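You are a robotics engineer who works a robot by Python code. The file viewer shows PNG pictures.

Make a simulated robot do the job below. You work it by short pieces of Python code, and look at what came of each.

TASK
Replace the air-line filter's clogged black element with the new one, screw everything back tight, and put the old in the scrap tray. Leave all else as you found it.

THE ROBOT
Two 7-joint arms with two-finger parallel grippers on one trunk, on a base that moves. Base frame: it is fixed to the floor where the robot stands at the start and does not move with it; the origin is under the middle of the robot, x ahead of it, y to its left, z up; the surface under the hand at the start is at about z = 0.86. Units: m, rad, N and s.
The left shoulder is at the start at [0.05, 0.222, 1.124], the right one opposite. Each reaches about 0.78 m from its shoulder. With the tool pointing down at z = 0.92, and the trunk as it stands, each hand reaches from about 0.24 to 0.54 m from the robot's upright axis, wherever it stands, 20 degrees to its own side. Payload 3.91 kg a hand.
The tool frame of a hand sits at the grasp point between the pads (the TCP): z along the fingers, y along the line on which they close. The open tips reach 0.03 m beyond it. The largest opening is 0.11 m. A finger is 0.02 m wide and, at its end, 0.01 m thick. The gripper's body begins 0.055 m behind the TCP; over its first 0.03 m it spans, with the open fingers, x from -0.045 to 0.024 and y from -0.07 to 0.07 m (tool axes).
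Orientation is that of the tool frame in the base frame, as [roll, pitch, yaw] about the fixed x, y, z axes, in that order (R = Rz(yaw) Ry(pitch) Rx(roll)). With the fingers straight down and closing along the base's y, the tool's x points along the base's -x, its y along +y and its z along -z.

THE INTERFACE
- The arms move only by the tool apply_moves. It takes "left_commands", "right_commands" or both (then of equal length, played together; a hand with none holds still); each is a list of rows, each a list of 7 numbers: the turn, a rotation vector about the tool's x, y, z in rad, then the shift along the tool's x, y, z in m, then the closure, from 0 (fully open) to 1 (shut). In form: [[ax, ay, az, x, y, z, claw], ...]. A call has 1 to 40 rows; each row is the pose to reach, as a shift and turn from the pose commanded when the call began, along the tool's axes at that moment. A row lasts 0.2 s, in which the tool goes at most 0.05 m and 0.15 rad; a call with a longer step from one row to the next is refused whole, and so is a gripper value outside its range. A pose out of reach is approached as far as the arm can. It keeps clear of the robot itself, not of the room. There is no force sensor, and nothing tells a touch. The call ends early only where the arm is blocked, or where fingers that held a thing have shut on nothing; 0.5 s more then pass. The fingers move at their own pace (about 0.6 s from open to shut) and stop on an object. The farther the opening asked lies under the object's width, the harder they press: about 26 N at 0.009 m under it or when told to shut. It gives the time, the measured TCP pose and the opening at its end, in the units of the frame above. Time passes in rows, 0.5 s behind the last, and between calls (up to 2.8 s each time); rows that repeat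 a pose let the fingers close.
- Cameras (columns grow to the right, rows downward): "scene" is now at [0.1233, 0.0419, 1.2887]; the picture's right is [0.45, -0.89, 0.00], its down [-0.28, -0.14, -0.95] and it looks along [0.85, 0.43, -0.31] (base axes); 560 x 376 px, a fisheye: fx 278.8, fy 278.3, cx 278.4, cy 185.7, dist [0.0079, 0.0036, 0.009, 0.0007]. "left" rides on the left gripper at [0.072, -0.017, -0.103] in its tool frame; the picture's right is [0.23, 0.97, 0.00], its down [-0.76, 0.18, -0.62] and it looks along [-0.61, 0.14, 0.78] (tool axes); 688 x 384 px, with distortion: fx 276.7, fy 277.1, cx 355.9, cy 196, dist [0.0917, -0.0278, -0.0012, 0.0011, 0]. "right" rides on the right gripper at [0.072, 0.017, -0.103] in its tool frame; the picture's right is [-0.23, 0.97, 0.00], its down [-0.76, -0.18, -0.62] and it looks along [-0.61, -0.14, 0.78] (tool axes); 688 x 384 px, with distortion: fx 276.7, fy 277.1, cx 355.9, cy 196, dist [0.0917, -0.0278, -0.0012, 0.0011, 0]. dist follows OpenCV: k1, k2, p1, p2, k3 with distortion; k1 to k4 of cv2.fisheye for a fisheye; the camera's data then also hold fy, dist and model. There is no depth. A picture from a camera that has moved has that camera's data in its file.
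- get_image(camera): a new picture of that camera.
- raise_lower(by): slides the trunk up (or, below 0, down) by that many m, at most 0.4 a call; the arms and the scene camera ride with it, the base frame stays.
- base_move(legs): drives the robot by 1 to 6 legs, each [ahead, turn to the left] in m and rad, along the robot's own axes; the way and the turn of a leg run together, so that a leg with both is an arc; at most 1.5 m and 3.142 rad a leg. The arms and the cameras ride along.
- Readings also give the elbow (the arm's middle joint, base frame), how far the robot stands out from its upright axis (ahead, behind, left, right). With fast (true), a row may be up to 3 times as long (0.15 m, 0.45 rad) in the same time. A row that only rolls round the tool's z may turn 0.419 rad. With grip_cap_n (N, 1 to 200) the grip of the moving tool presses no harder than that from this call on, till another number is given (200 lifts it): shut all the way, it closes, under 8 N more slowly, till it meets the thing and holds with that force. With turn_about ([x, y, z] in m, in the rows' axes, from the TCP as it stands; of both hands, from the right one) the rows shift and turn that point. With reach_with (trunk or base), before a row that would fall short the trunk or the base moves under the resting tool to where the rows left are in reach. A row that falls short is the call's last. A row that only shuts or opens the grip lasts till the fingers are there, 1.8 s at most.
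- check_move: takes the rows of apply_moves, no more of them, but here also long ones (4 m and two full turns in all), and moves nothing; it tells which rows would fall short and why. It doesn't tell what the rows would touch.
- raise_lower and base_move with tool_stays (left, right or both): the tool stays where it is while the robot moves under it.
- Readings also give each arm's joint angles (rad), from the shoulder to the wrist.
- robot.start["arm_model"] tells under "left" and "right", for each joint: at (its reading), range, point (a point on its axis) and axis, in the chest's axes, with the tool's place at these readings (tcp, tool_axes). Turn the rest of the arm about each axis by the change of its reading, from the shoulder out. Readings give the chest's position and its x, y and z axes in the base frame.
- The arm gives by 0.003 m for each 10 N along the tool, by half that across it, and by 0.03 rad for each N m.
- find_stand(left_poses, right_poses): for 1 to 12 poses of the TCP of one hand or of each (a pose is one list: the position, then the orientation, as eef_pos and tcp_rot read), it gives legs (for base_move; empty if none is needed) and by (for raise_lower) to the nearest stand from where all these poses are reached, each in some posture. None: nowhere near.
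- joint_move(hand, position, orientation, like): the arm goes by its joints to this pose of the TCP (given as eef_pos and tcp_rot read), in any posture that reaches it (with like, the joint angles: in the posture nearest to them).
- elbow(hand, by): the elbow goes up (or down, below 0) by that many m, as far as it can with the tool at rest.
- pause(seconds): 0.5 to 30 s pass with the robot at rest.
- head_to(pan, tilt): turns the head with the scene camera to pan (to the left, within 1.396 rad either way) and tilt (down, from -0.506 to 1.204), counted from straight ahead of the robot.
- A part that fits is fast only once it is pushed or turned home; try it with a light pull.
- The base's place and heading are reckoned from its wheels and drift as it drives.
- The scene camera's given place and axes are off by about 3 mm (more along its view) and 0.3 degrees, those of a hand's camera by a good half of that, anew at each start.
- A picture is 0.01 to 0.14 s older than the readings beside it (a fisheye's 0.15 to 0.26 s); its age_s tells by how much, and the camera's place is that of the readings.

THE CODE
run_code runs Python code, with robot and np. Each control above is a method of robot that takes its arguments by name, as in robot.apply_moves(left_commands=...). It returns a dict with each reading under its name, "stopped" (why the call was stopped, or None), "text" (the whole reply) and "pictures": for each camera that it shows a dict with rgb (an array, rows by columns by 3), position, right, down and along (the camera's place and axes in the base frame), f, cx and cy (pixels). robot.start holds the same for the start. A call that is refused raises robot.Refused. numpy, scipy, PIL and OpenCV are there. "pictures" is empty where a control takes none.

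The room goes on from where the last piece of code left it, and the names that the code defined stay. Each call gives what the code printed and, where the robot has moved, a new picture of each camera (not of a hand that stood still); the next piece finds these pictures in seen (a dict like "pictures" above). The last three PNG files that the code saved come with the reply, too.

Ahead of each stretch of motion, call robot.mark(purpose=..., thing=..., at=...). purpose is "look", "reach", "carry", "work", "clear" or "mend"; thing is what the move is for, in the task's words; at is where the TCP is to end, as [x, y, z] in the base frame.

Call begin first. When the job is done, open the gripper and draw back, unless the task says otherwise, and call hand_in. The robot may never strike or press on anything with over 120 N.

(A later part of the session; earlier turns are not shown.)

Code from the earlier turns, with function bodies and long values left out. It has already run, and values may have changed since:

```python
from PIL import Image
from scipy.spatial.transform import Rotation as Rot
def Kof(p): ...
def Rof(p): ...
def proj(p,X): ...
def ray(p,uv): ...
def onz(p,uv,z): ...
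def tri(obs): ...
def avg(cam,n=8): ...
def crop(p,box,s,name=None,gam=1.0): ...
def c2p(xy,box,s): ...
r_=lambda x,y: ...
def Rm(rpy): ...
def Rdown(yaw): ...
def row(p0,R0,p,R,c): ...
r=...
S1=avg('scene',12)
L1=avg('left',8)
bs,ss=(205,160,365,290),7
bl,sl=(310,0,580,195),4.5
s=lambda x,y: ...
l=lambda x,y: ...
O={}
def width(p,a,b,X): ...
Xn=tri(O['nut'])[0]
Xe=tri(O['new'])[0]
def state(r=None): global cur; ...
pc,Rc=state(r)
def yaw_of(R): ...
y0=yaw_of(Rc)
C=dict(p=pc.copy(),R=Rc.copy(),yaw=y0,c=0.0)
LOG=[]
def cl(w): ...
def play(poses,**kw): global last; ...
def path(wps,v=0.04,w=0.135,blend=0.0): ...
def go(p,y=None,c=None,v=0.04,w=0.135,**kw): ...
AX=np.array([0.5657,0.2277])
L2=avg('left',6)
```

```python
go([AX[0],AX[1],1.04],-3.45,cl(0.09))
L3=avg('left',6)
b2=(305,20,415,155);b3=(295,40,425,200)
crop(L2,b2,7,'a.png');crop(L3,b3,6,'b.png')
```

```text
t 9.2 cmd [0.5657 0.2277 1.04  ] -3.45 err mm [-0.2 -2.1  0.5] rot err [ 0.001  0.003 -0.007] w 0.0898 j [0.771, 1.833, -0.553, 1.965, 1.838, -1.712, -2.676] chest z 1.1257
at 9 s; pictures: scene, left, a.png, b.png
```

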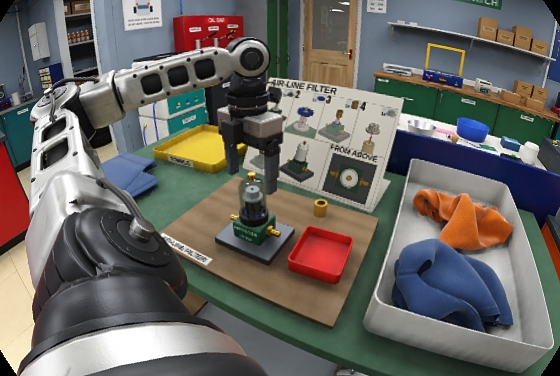

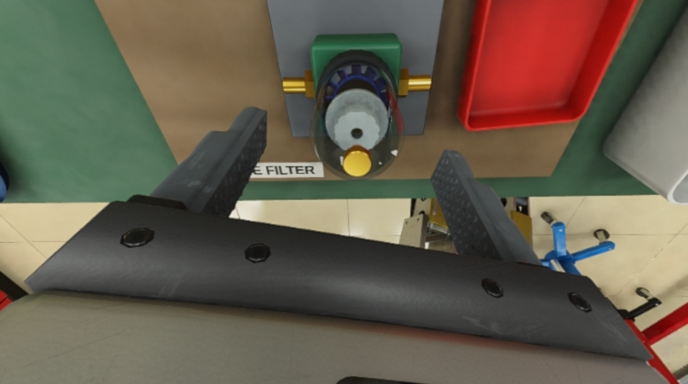

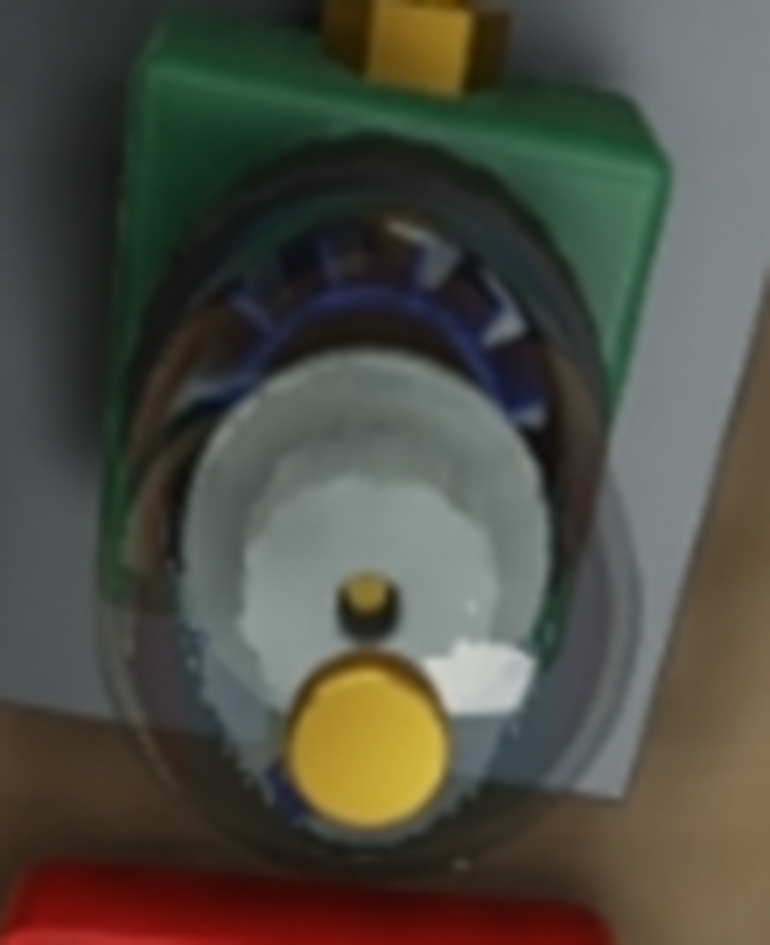

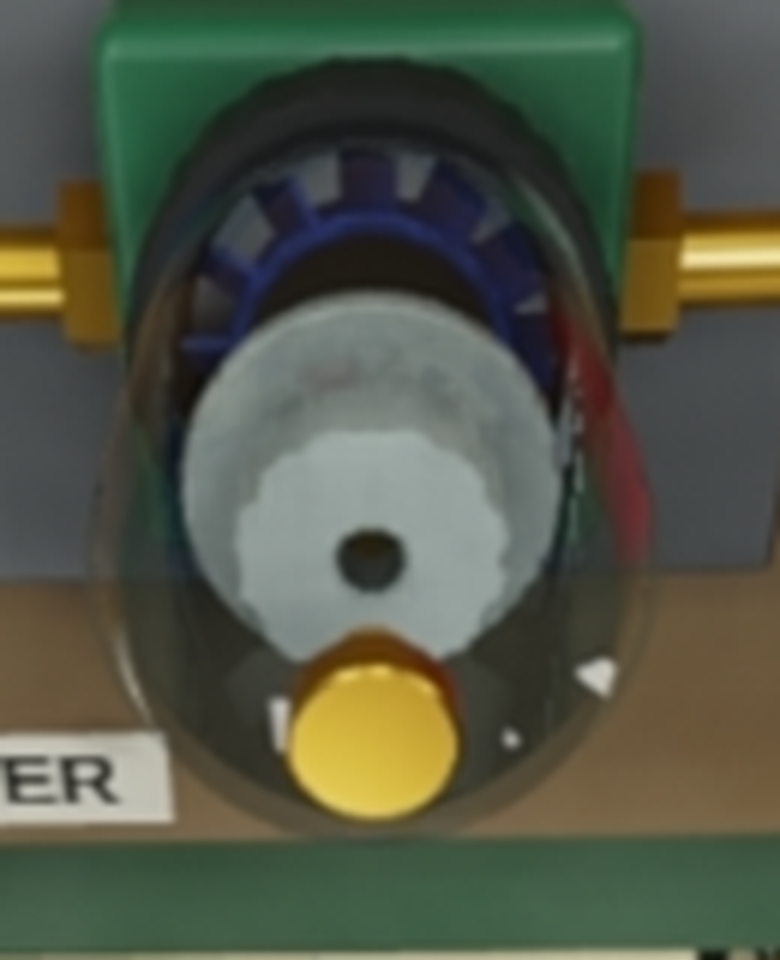

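```python
O['knob']+= [(L2,c2p((369,750),b2,7)),(L3,c2p((373,745),b3,6))]
O['nut']+= [(L2,c2p((368,607),b2,7)),(L3,c2p((371,560),b3,6))]
for k in ('knob','nut'):
    print(k,tri(O[k][1:]),tri(O[k][2:]))
# camera in tool frame
def camtool(P,r):
    p=np.array(r['left_eef_pos']);R=Rm(r['left_tcp_rot'])
    return R.T@(P['position']-p), Rof(P)@R
ct,cR=camtool(L3,last);print(ct,cR)
print(camtool(robot.start['pictures']['left'],robot.start))
def recam(P,p,y):
    Q=dict(P);R=Rdown(y);Q['position']=np.array(p)+R@ct;A=cR@R.T;Q['right'],Q['down'],Q['along']=A;return Q
L2c=recam(L2,LOG[0][0],LOG[0][1]);L3c=recam(L3,LOG[1][0],LOG[1][1]);L1c=recam(L1,pc,y0)
for k in ('knob','nut'):
    print(k,tri([(L2c,O[k][2][1]),(L3c,O[k][3][1])]),tri([(L1c,O[k][1][1]),(L2c,O[k][2][1]),(L3c,O[k][3][1])]))
def toolcam(P):
    Q=dict(P);Q['position']=ct.copy();Q['right'],Q['down'],Q['along']=cR;return Q
T3=toolcam(L3)
print(proj(T3,[[0,0,0],[0,0,0.015],[0,0,.047]]))
from PIL import ImageDraw
def overlay(P,box,s,circles=(),pts=(),name='a.png',gam=1.0):
    im=crop(P,box,s,gam=gam);d=ImageDraw.Draw(im)
    f=lambda X:(proj(P,X)+.5-np.array(box[:2]))*s-.5
    for c,rad,col in circles:
        a=np.linspace(0,2*np.pi,60);X=np.c_[c[0]+rad*np.cos(a),c[1]+rad*np.sin(a),np.full(60,c[2])]
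        for u in f(X): d.ellipse([u[0]-1,u[1]-1,u[0]+1,u[1]+1],fill=col)
    if len(pts):
        for u in f(pts): d.ellipse([u[0]-2,u[1]-2,u[0]+2,u[1]+2],fill='red')
    im.save(name)
overlay(T3,(215,85,495,225),4.5,pts=[[x,y,z] for x in(-.01,.01) for y in(-.045,.045) for z in (0.03,0,-0.02)],gam=0.7)
```

```text
knob (array([0.566 , 0.227 , 1.0263]), [array([-1.3,  1.2]), array([-0.2, -1.1]), array([-0.5,  1.3])]) (array([0.5664, 0.2265, 1.026 ]), [array([ 0.3, -0.4]), array([0.5, 0.4])])
nut (array([0.5662, 0.227 , 0.9931]), [array([-1. ,  0.8]), array([ 0.4, -0.9]), array([-0.2,  1.4])]) (array([0.5664, 0.2265, 0.9923]), [array([ 0.5, -0.5]), array([0.7, 0.5])])
[ 0.0719 -0.0188 -0.1034] [[ 0.2283  0.9736 -0.0019]
 [-0.7622  0.1775 -0.6225]
 [-0.6058  0.1435  0.7826]]
(array([ 0.0718, -0.0169, -0.1045]), array([[ 0.2277,  0.9737, -0.0011],
       [-0.7625,  0.1776, -0.6221],
       [-0.6056,  0.1426,  0.7829]]))
knob (array([0.5656, 0.2281, 1.0248]), [array([ 1. , -1.3]), array([1.6, 1.2])]) (array([0.5654, 0.2283, 1.0247]), [array([-0.5,  0.5]), array([ 0.7, -1.6]), array([1.3, 1.5])])
nut (array([0.5658, 0.2281, 0.9908]), [array([ 1. , -1.2]), array([1.5, 1.1])]) (array([0.5657, 0.2283, 0.9911]), [array([-0.4,  0.2]), array([ 1. , -1.3]), array([1.1, 1.4])])
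[[359.5072 182.4826]
 [359.1534 164.9585]
 [358.5757 135.7783]]
at 9 s; pictures: a.png
```

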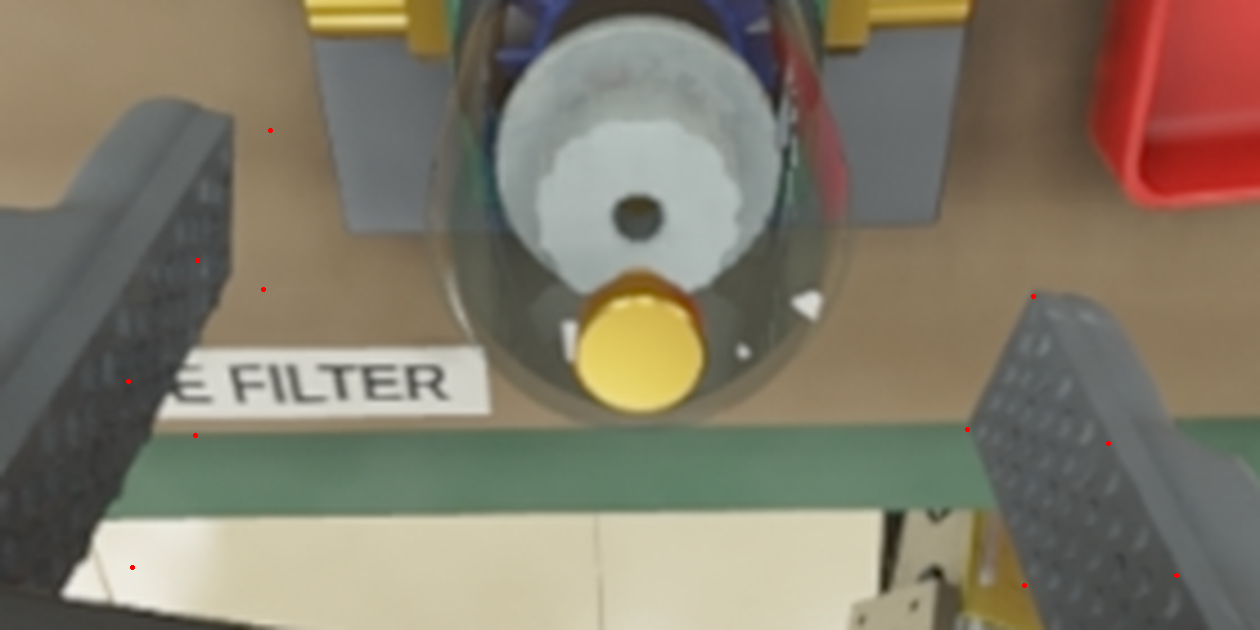

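```python
ct=np.array([0.072,-0.017,-0.1035]); 
cR=np.array([[0.2285,0.9735,0],[-0.7618,0.1788,-0.6227],[-0.6062,0.1423,0.7825]]);u,_,vt=np.linalg.svd(cR);cR=u@vt
L2c=recam(L2,LOG[0][0],LOG[0][1]);L3c=recam(L3,LOG[1][0],LOG[1][1]);L1c=recam(L1,pc,y0)
for a,b in((L1,L1c),(L2,L2c),(L3,L3c)): print(a['position']-b['position'],Rot.from_matrix(Rof(a).T@Rof(b)).as_rotvec())
for k in ('knob','nut'):
    print(k,tri([(L2c,O[k][2][1]),(L3c,O[k][3][1])]),tri([(L1c,O[k][1][1]),(L2c,O[k][2][1]),(L3c,O[k][3][1])]))
T3=toolcam(L3)
print(proj(T3,[[0,0,0],[0,0,0.015],[0,0,.047]]))
cs=lambda z,rad,col:([0.5657,0.2277,z],rad,col)
overlay(S1,(225,165,290,250),11,[cs(1.0255,.007,'red'),cs(.993,.0135,'red'),cs(.978,.019,'red'),cs(.946,.028,'yellow'),cs(.930,.028,'yellow'),cs(1.0,.026,'cyan')])
```

```text
[ 0.0001 -0.0007  0.    ] [-0.0001 -0.0004 -0.0014]
[ 0.0009 -0.0017 -0.0013] [-0.0008  0.0044 -0.0054]
[ 0.0005 -0.001   0.0002] [-0.0004  0.0026 -0.0068]
knob (array([0.5665, 0.2274, 1.0258]), [array([-0.1,  0.1]), array([-0.1, -0.1])]) (array([0.566 , 0.2279, 1.0259]), [array([-1.6,  1.5]), array([-0.7, -0.8]), array([-1.2,  1. ])])
nut (array([0.5665, 0.2274, 0.992 ]), [array([ 0. , -0.1]), array([0.1, 0.1])]) (array([0.5663, 0.228 , 0.9926]), [array([-1.2,  1.1]), array([-0.3, -0.6]), array([-0.9,  1. ])])
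[[356.1115 181.6887]
 [356.0968 164.2054]
 [356.078  135.0965]]
at 9 s; pictures: a.png
```

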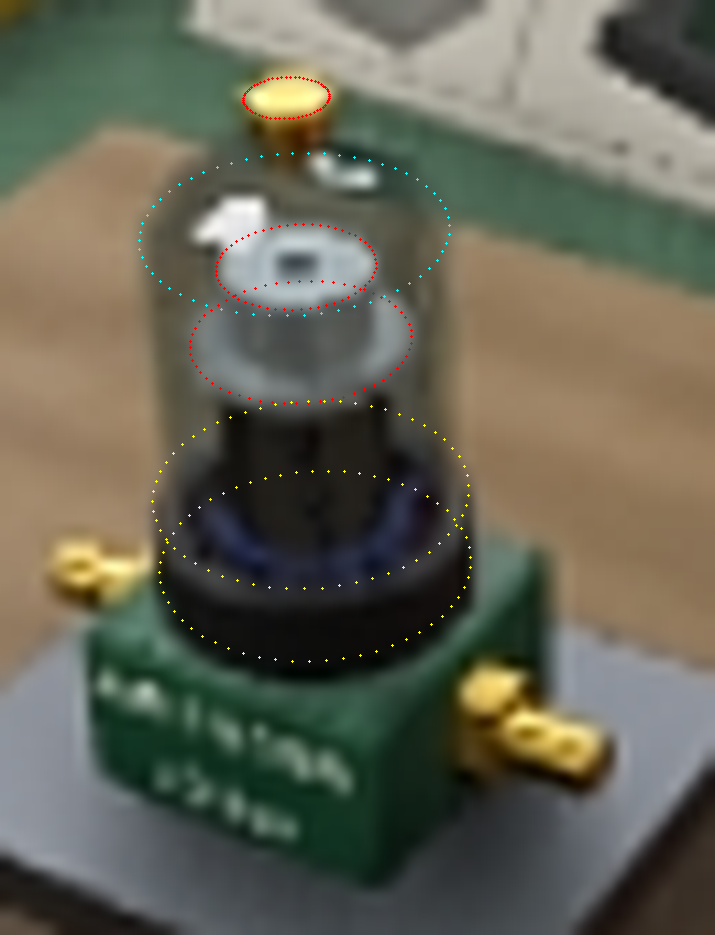

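```python
AX=np.array([0.5665,0.2274])
def A(z,d=(0,0)): return np.array([AX[0]+d[0],AX[1]+d[1],z])
YL=-3.55
go(A(0.985),YL,cl(0.07),v=0.03)
L4=avg('left',3)
play([(A(0.985),YL,1.0)])
L5=avg('left',3);S5=avg('scene',6)
robot.mark(purpose='work',thing='filter bowl',at=list(A(0.987)))
go(A(0.9853),YL+0.8,w=0.14)
L6=avg('left',3);S6=avg('scene',6)
def strip(ps,box,s,name='a.png',gam=1.0):
    ims=[crop(p,box,s,gam=gam) for p in ps];W=Image.new('RGB',(sum(i.width for i in ims),ims[0].height));x=0
    for i in ims: W.paste(i,(x,0));x+=i.width
    W.save(name)
strip([L4,L5,L6],(260,70,450,290),2.5)
strip([S5,S6],(205,160,300,270),7,'b.png')
```

```text
t 10.3 cmd [0.5665 0.2274 0.985 ] -3.55 err mm [-0.5  0.5 -1.2] rot err [0.003 0.004 0.003] w 0.0699 j [0.749, 1.855, -0.733, 2.011, 1.775, -1.517, -2.773] chest z 1.1257  
t 11.4 cmd [0.5665 0.2274 0.985 ] -3.55 err mm [-0.2  0.  -1.8] rot err [0.001 0.005 0.003] w 0.0524 j [0.749, 1.855, -0.735, 2.012, 1.775, -1.515, -2.773] chest z 1.1257  
t 13.2 cmd [0.5665 0.2274 0.9853] -2.75 err mm [-0.2 -0.1 -1.9] rot err [-0.003  0.003 -0.003] w 0.0524 j [0.705, 1.871, -0.703, 2.014, 1.789, -1.494, -1.983] chest z 1.1257
at 13 s; pictures: scene, left, a.png, b.png
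```

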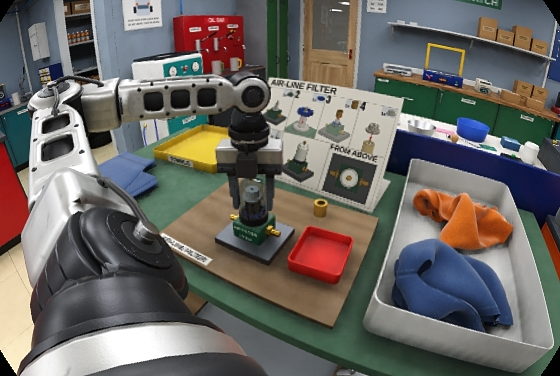

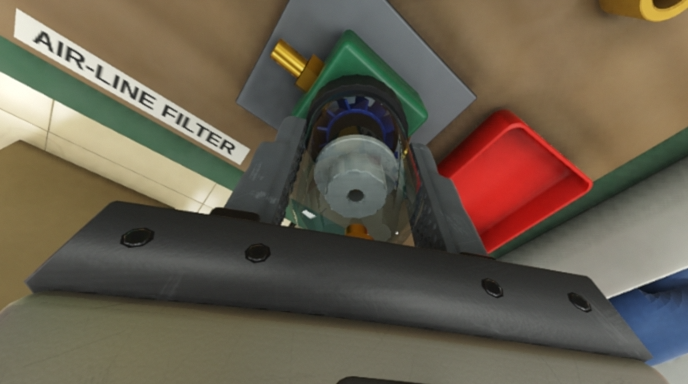

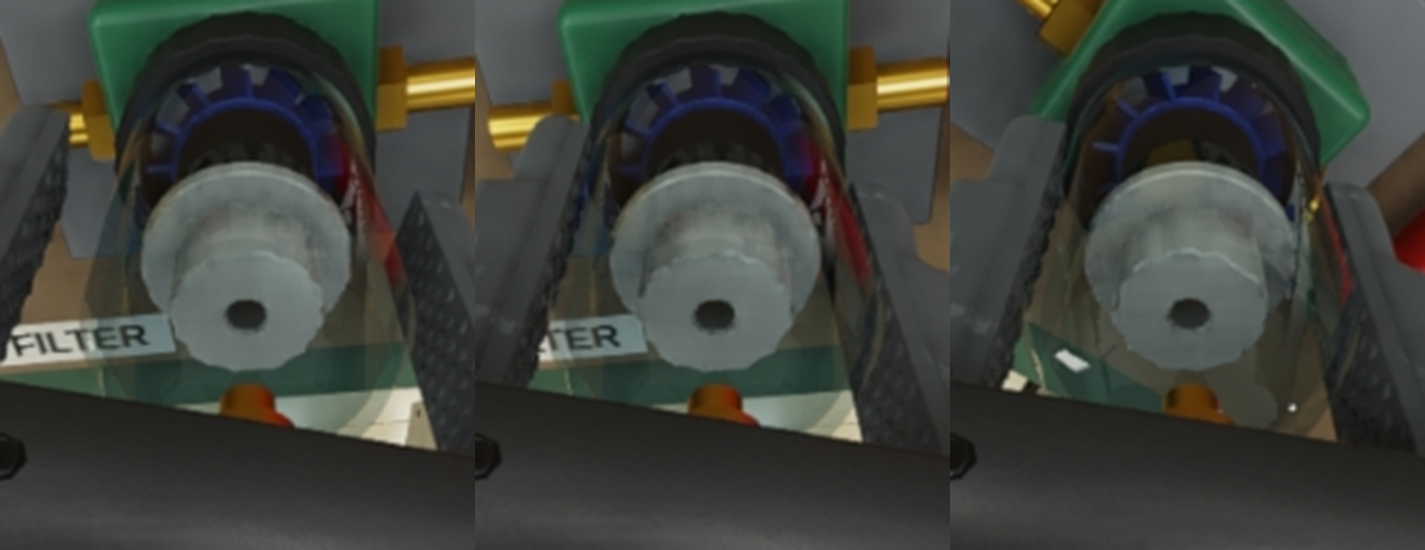

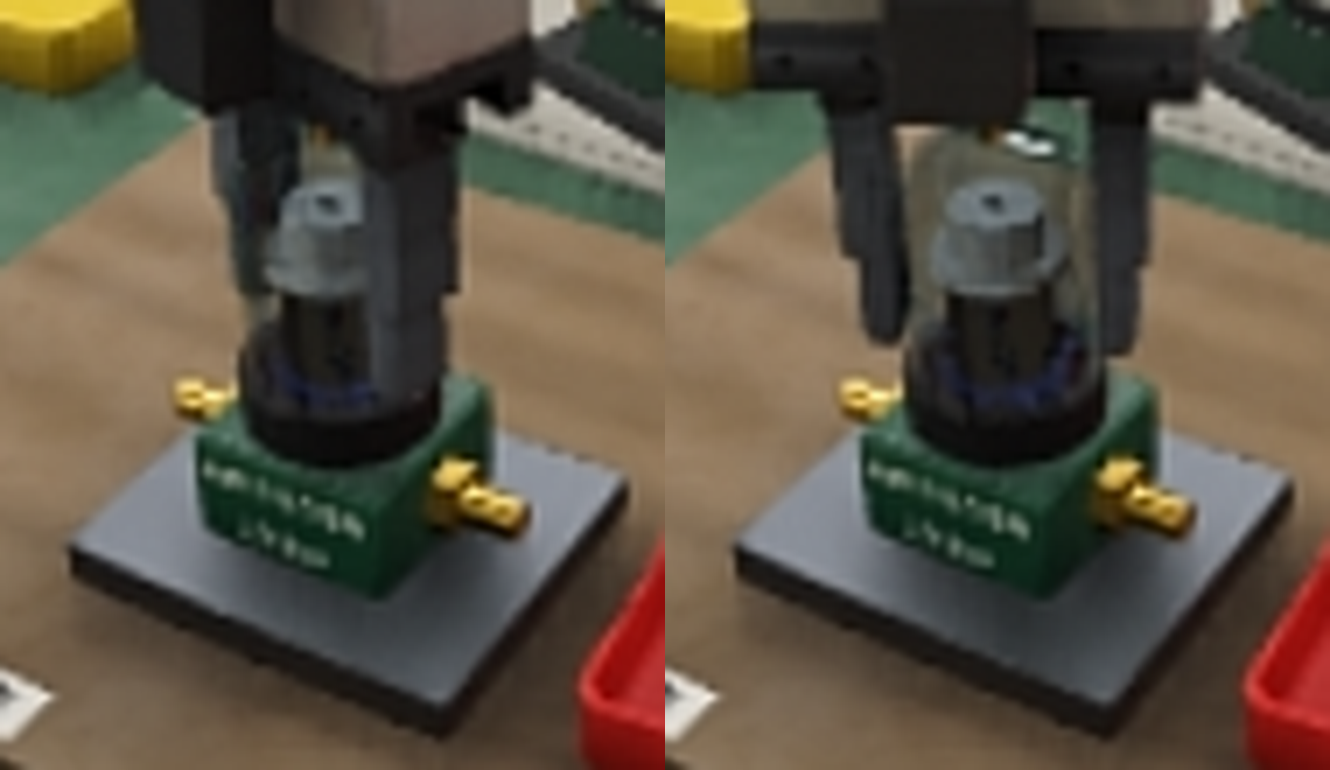

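```python
def vstrip(ps,box,s,name='a.png',gam=1.0,gain=1.0):
    ims=[crop(np.clip(p['rgb']*gain,0,255),box,s,gam=gam) for p in ps];W=Image.new('RGB',(ims[0].width,sum(i.height for i in ims)));x=0
    for i in ims: W.paste(i,(0,x));x+=i.height
    W.save(name)
vstrip([L5,L6],(300,68,416,118),10,gam=0.8,gain=2.2)
def hole(P,guess=(356,195),rad=13):
    g=P['rgb'].mean(2);u,v=guess
    for it in range(3):
        yy,xx=np.mgrid[:g.shape[0],:g.shape[1]];m=(xx-u)**2+(yy-v)**2<rad**2
        lo,hi=np.percentile(g[m],[10,80]);w=np.clip(((lo+hi)/2-g)/(0.3*(hi-lo))+.5,0,1)*m
        u,v=(w*xx).sum()/w.sum(),(w*yy).sum()/w.sum()
    return np.array([u,v,np.sqrt(w.sum()/np.pi)])
print(hole(L4),hole(L5),hole(L6))
```

```text
[357.9743 195.4842   7.1313] [355.3469 195.6669   7.2451] [355.1464 195.1228   7.2071]
at 13 s; pictures: a.png
```

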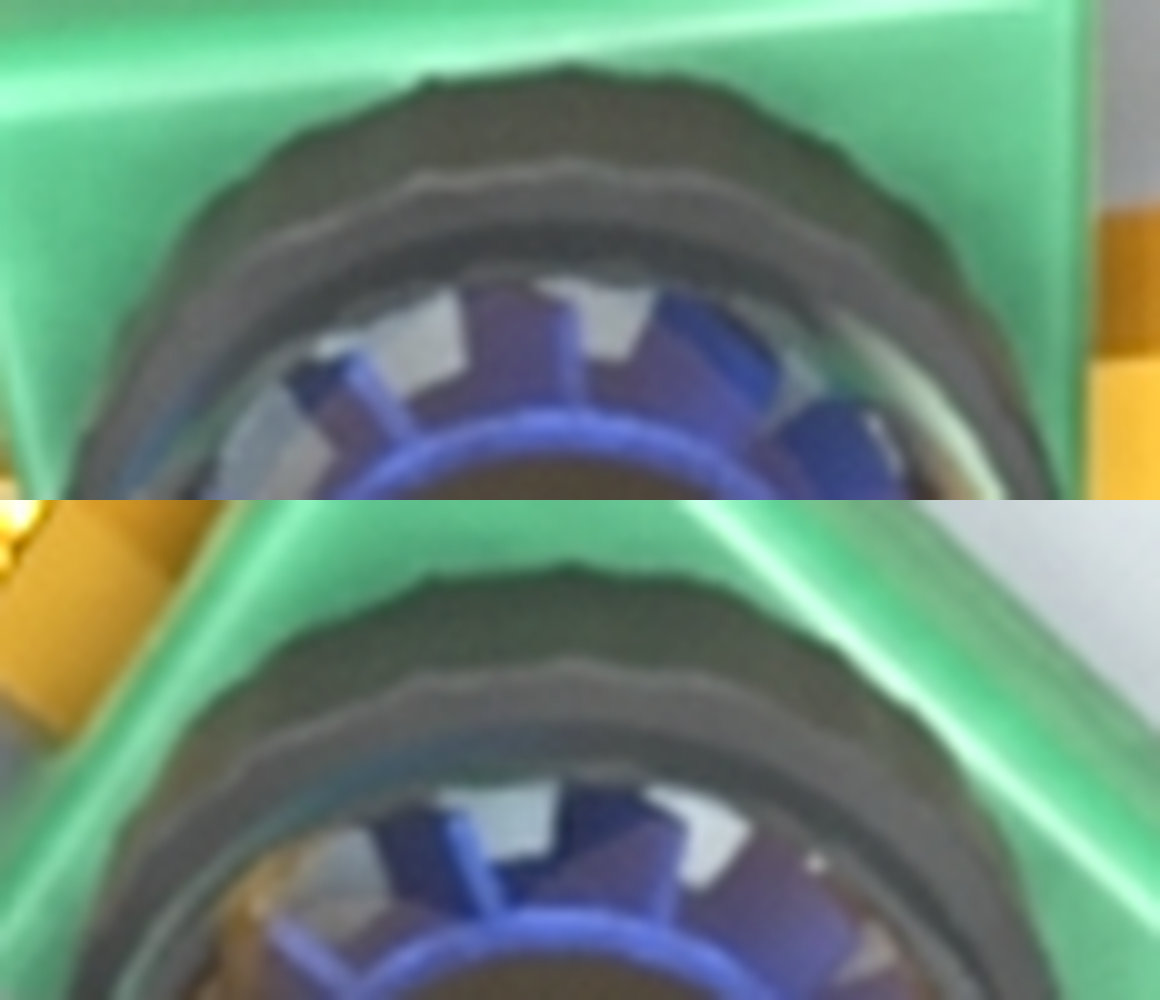

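```python
AX=np.array([0.5663,0.2271])
def spin(p,y,w=0.3,**kw):
    try: return go(p,y,w=w,**kw)
    except robot.Refused as e:
        print('refused',e); return go(p,y,w=0.14,**kw)
spin(A(0.9885),1.85)
L7=avg('left',3);S7=avg('scene',6)
print(hole(L7,(355,190)))
vstrip([L6,L7],(300,68,416,118),10,gam=0.8,gain=2.2)
strip([S6,S7],(205,160,300,270),7,'b.png')
```

```text
t 16.9 cmd [0.5663 0.2271 0.9885] 1.85 err mm [ 0.7 -0.5 -1.9] rot err [0.003 0.004 0.007] w 0.0524 j [0.307, 2.107, -0.52, 2.014, 1.983, -1.227, 2.536] chest z 1.1244  
[355.1383 193.325    7.4895]
at 17 s; pictures: scene, left, a.png, b.png
```

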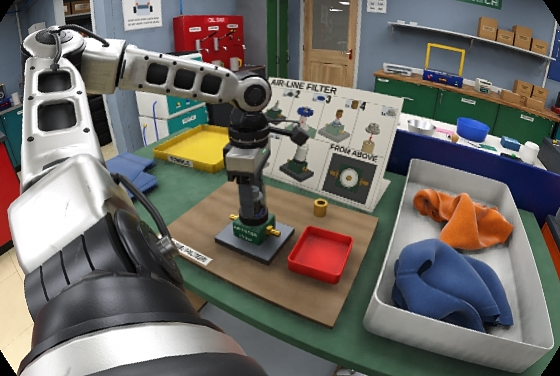

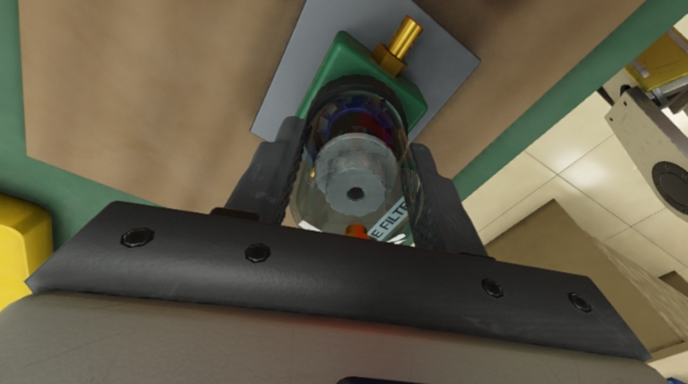

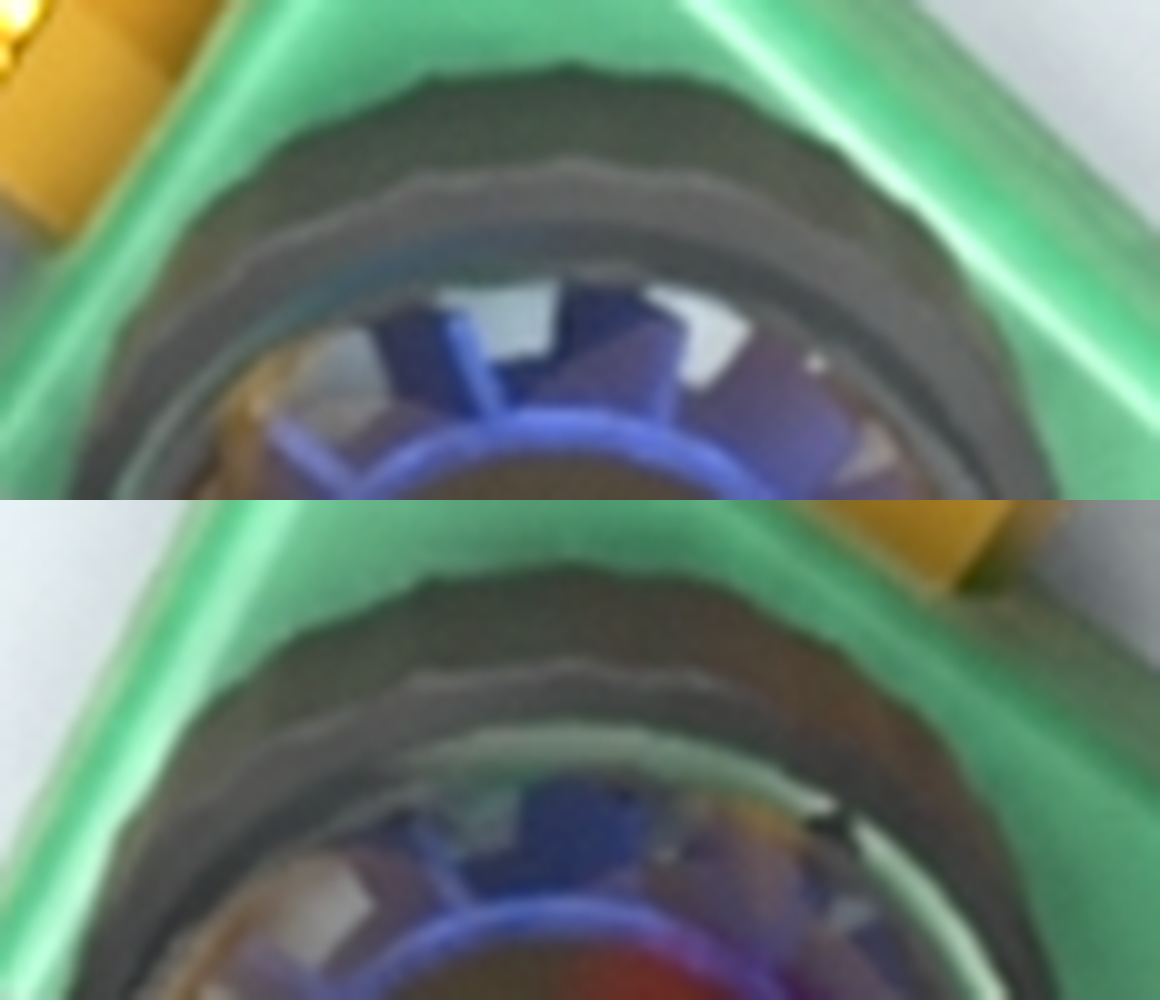

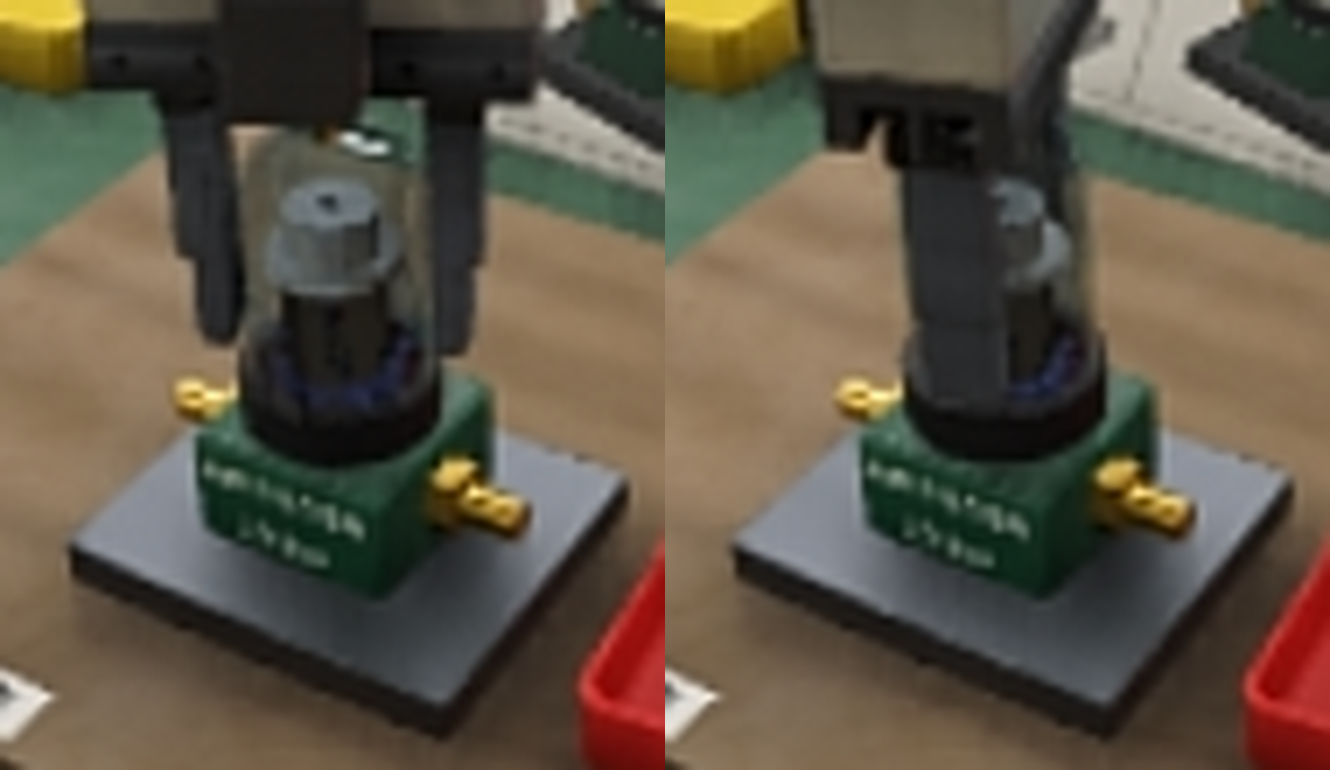

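```python
AM=robot.start['arm_model']['left']
def fk(q):
    T=np.eye(4)
    for qi,q0,pt,ax in zip(q,AM['at'],AM['point'],AM['axis']):
        ax=np.array(ax)/np.linalg.norm(ax);R=Rot.from_rotvec(ax*(qi-q0)).as_matrix();M=np.eye(4);M[:3,:3]=R;M[:3,3]=np.array(pt)-R@np.array(pt);T=T@M
    p=T[:3,:3]@np.array(AM['tcp'])+T[:3,3];R=T[:3,:3]@np.array(AM['tool_axes']).T
    Rh=Rot.from_euler('z',-0.53).as_matrix()
    return Rh@p+np.array([0.0785,-0.0205,1.1245]),Rh@R
for e in LOG:
    p,R=fk(e[6]);print(np.round((p-e[0])*1e3,1),np.round(Rot.from_matrix(R@Rdown(e[1]).T).as_rotvec(),4),np.round((e[3]-e[0])*1e3,1))
```

```text
[ 0.6 -0.2 -0.3] [ 0.0002  0.0013 -0.0039] [-0.9 -1.   0.1]
[ 0.7 -0.4  0. ] [-0.0009  0.0015 -0.0067] [-0.2 -2.1  0.5]
[ 1.2  0.4 -0.5] [-0.0001  0.002   0.0049] [-0.5  0.5 -1.2]
[ 1.   0.2 -1.2] [-0.0007  0.0026  0.0043] [-0.2  0.  -1.8]
[ 0.9 -0.5 -0.6] [-0.0028  0.     -0.0029] [-0.2 -0.1 -1.9]
[ 0.7  0.6 -2.2] [0.0026 0.0014 0.0067] [ 0.7 -0.5 -1.9]
at 17 s; pictures: none, as the robot has not moved
```

```python
def ez():
    p,R=fk(last['left_joint angles']);print('  fk err',np.round((p-C['p'])*1e3,1),np.round(Rot.from_matrix(R@C['R'].T).as_rotvec(),4))
def regrip(zrel,wopen,z,y,w=0.38):
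    y1=C['yaw'];c=cl(wopen)
    rows=[(A(zrel),y1,C['c']),(A(zrel),y1,c)]
    sv=dict(C);C.update(p=A(zrel),c=c);mid=path([(A(z),y,c)],w=w);C.update(sv)
    return play(rows+mid+[(A(z),y,1.0)])
regrip(0.9868,0.064,0.9868,-3.55);ez()
L8=avg('left',3);print(hole(L8,(355,193)))
spin(A(0.991),1.95);ez()
L9=avg('left',3);S9=avg('scene',6);print(hole(L9,(355,190)))
vstrip([L8,L9],(300,68,416,118),10,gam=0.8,gain=2.2)
strip([S7,S9],(205,160,300,270),7,'b.png')
```

```text
t 21.9 cmd [0.5663 0.2271 0.9868] -3.55 err mm [-0.5 -0.5  0.6] rot err [0.002 0.001 0.   ] w 0.0519 j [0.752, 1.854, -0.726, 2.014, 1.777, -1.527, -2.773] chest z 1.1244  
  fk err [ 0.5 -0.1  0. ] [ 0.0014  0.0024 -0.0001]
[355.359  190.6795   7.149 ]
t 26.3 cmd [0.5663 0.2271 0.991 ] 1.95 err mm [ 1.   0.9 -1.5] rot err [ 0.003  0.002 -0.   ] w 0.0519 j [0.29, 2.128, -0.511, 2.014, 2.004, -1.213, 2.62] chest z 1.1244  
  fk err [ 0.7 -0.3 -1.9] [ 0.0017  0.     -0.0003]
[355.2025 188.2328   7.25  ]
at 26 s; pictures: scene, left, a.png, b.png
```

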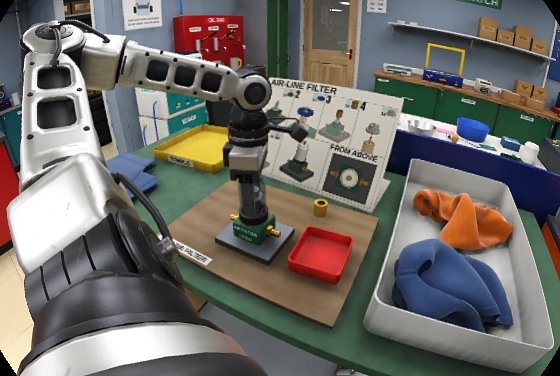

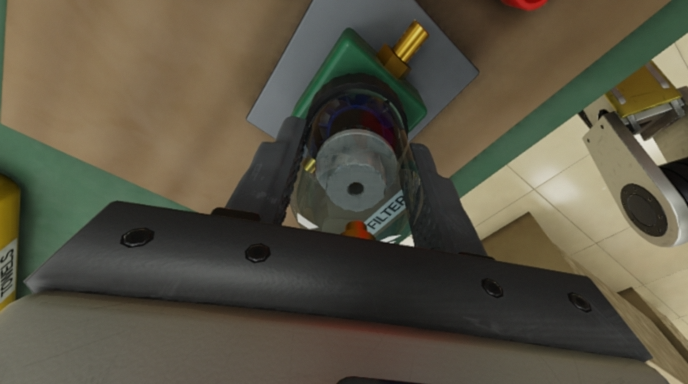

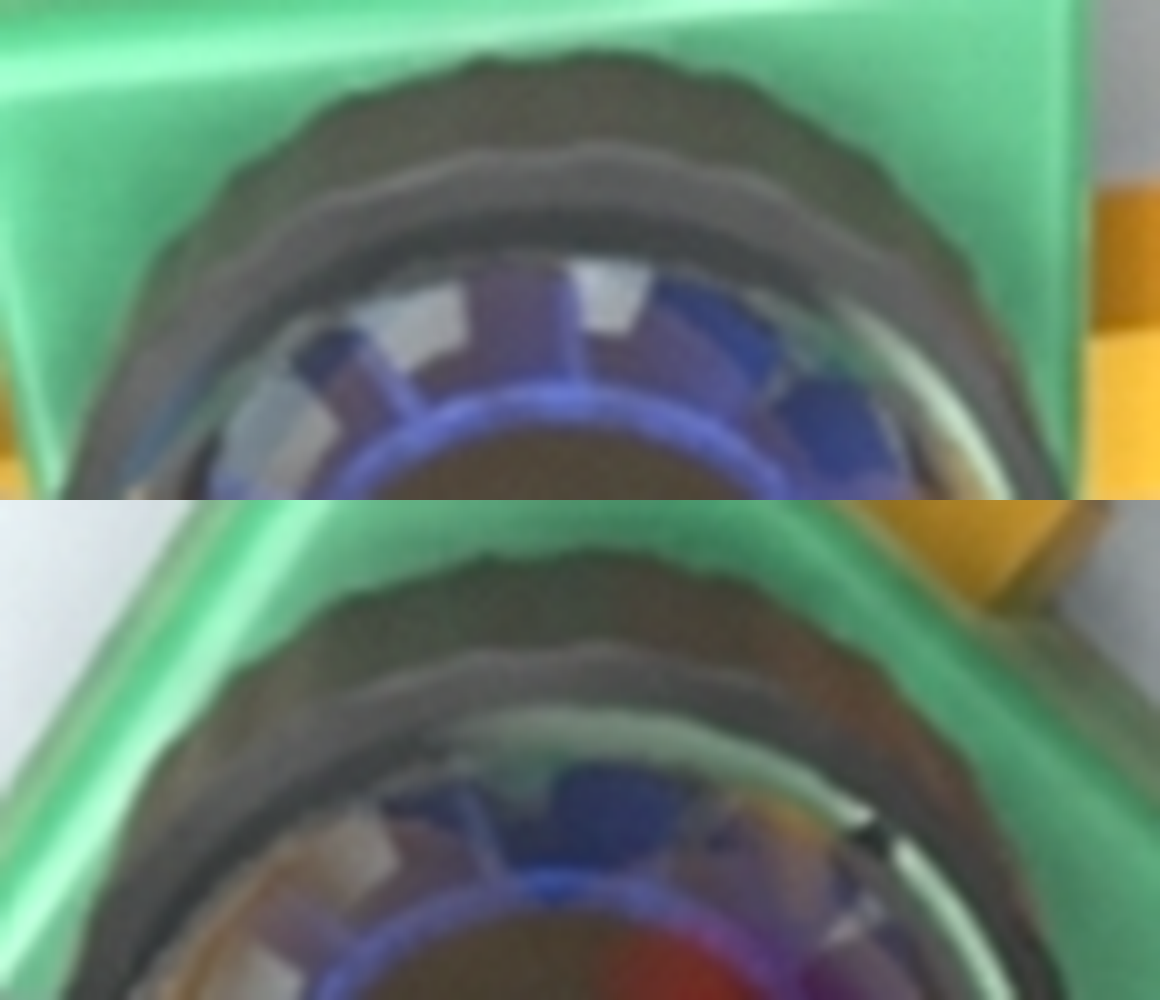

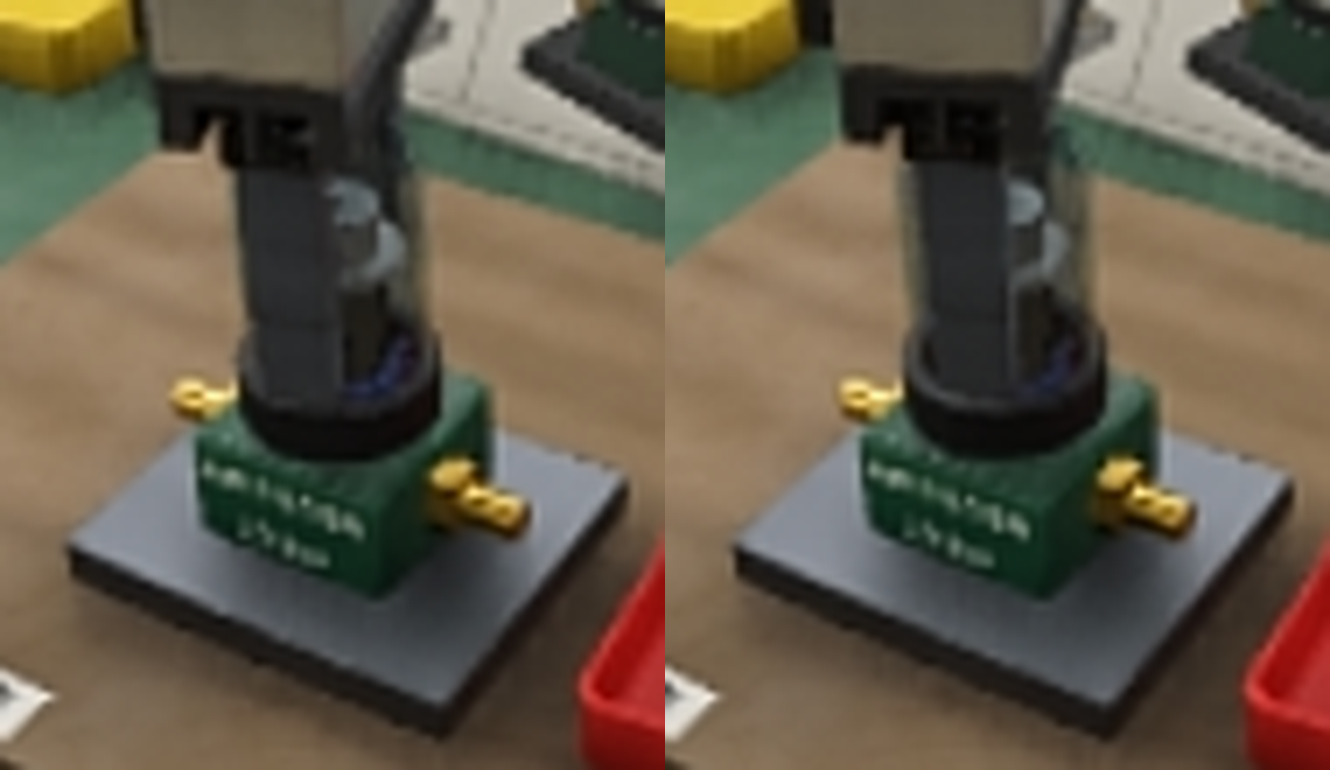

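```python
play([(A(0.9935),C['yaw'],1.0)]);ez()
L10=avg('left',3);print(hole(L10,(355,187)))
vstrip([L9,L10],(300,68,416,118),10,gam=0.8,gain=2.2)
```

```text
t 26.7 cmd [0.5663 0.2271 0.9935] 1.95 err mm [ 1.   0.9 -4. ] rot err [ 0.003  0.002 -0.   ] w 0.0519 j [0.291, 2.129, -0.513, 2.016, 2.004, -1.213, 2.62] chest z 1.1243  
  fk err [-0.  -0.1 -4.7] [ 0.0026  0.0013 -0.0007]
[355.2226 188.2073   7.2138]
at 27 s; pictures: scene, a.png
```

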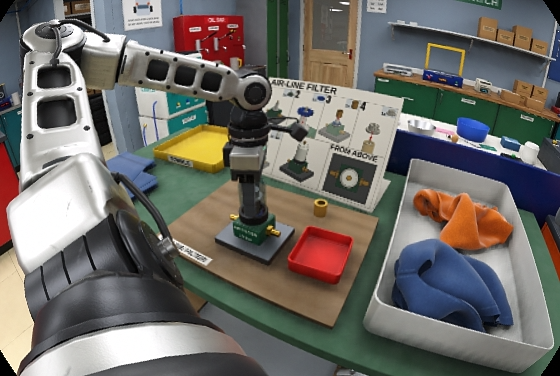

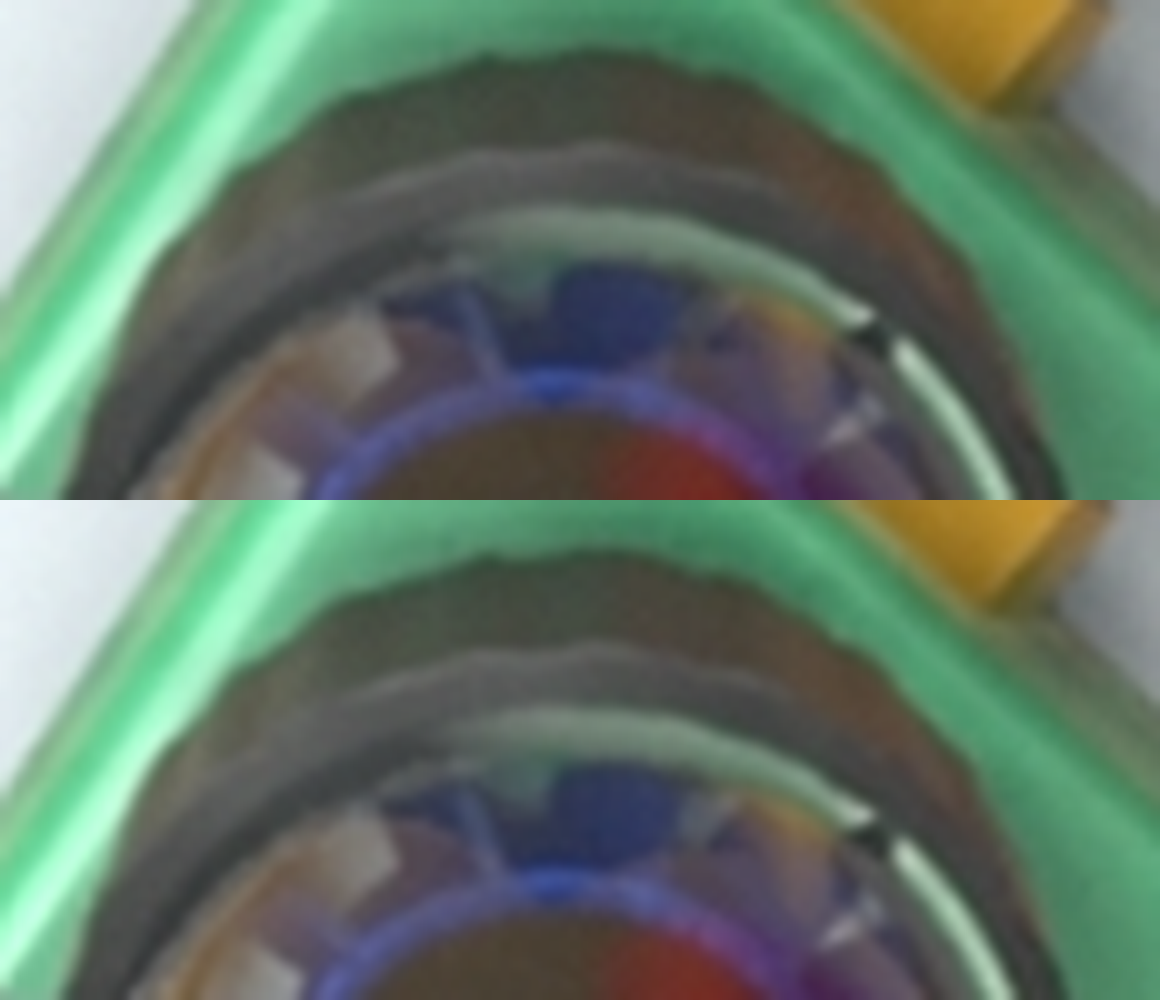

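```python
regrip(0.9888,0.064,0.9885,-3.55);ez()
L11=avg('left',3);print(hole(L11,(355,188)))
spin(A(0.9925),-1.2);ez()
L12=avg('left',3);print(hole(L12,(355,185)))
vstrip([L11,L12],(300,68,416,118),10,gam=0.8,gain=2.2)
```

```text
t 31.7 cmd [0.5663 0.2271 0.9885] -3.55 err mm [1.  0.5 0.6] rot err [-0.001  0.002 -0.002] w 0.0521 j [0.757, 1.857, -0.728, 2.012, 1.78, -1.527, -2.779] chest z 1.1239  
  fk err [ 0.9  0.7 -0.4] [-0.0009  0.0005 -0.0015]
[355.3613 189.0963   7.0189]
t 33.9 cmd [0.5663 0.2271 0.9925] -1.2 err mm [-0.2 -0.  -3.4] rot err [ 0.    -0.003 -0.005] w 0.0521 j [0.607, 1.915, -0.63, 2.014, 1.827, -1.456, -0.447] chest z 1.1238  
  fk err [ 0.6  0.2 -3.2] [ 0.0003 -0.0012 -0.0048]
[355.5098 187.8796   6.9012]
at 34 s; pictures: scene, left, a.png
```

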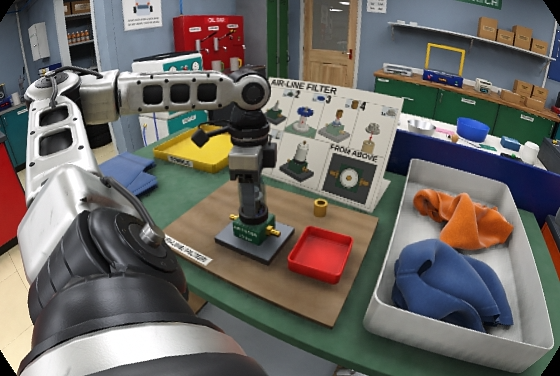

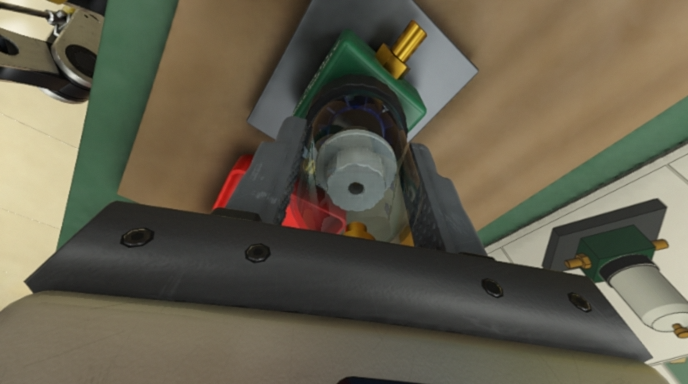

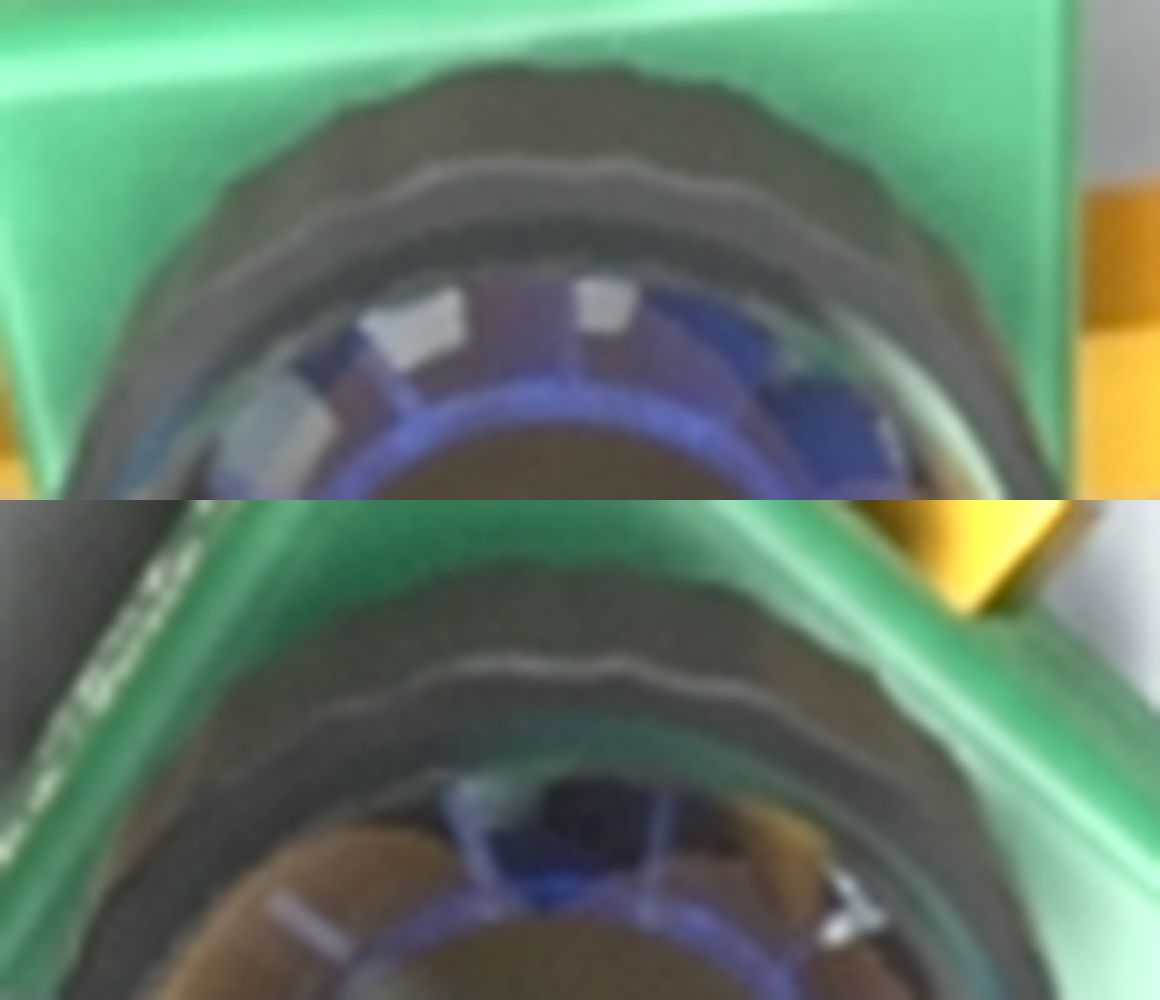

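```python
spin(A(0.9935),2.0);ez()
L13=avg('left',3);S13=avg('scene',6);print(hole(L13,(355,184)))
vstrip([L12,L13],(300,68,416,118),10,gam=0.8,gain=2.2)
strip([S9,S13],(205,160,300,270),7,'b.png')
```

```text
t 36.6 cmd [0.5663 0.2271 0.9935] 2.0 err mm [-0.7  0.9 -3.9] rot err [-0.     0.001  0.001] w 0.0521 j [0.276, 2.15, -0.51, 2.012, 2.028, -1.197, 2.658] chest z 1.1238  
  fk err [ 0.5  0.1 -2.3] [-0.0008  0.0007  0.0036]
[355.078  186.5107   6.8835]
at 37 s; pictures: scene, left, a.png, b.png
```

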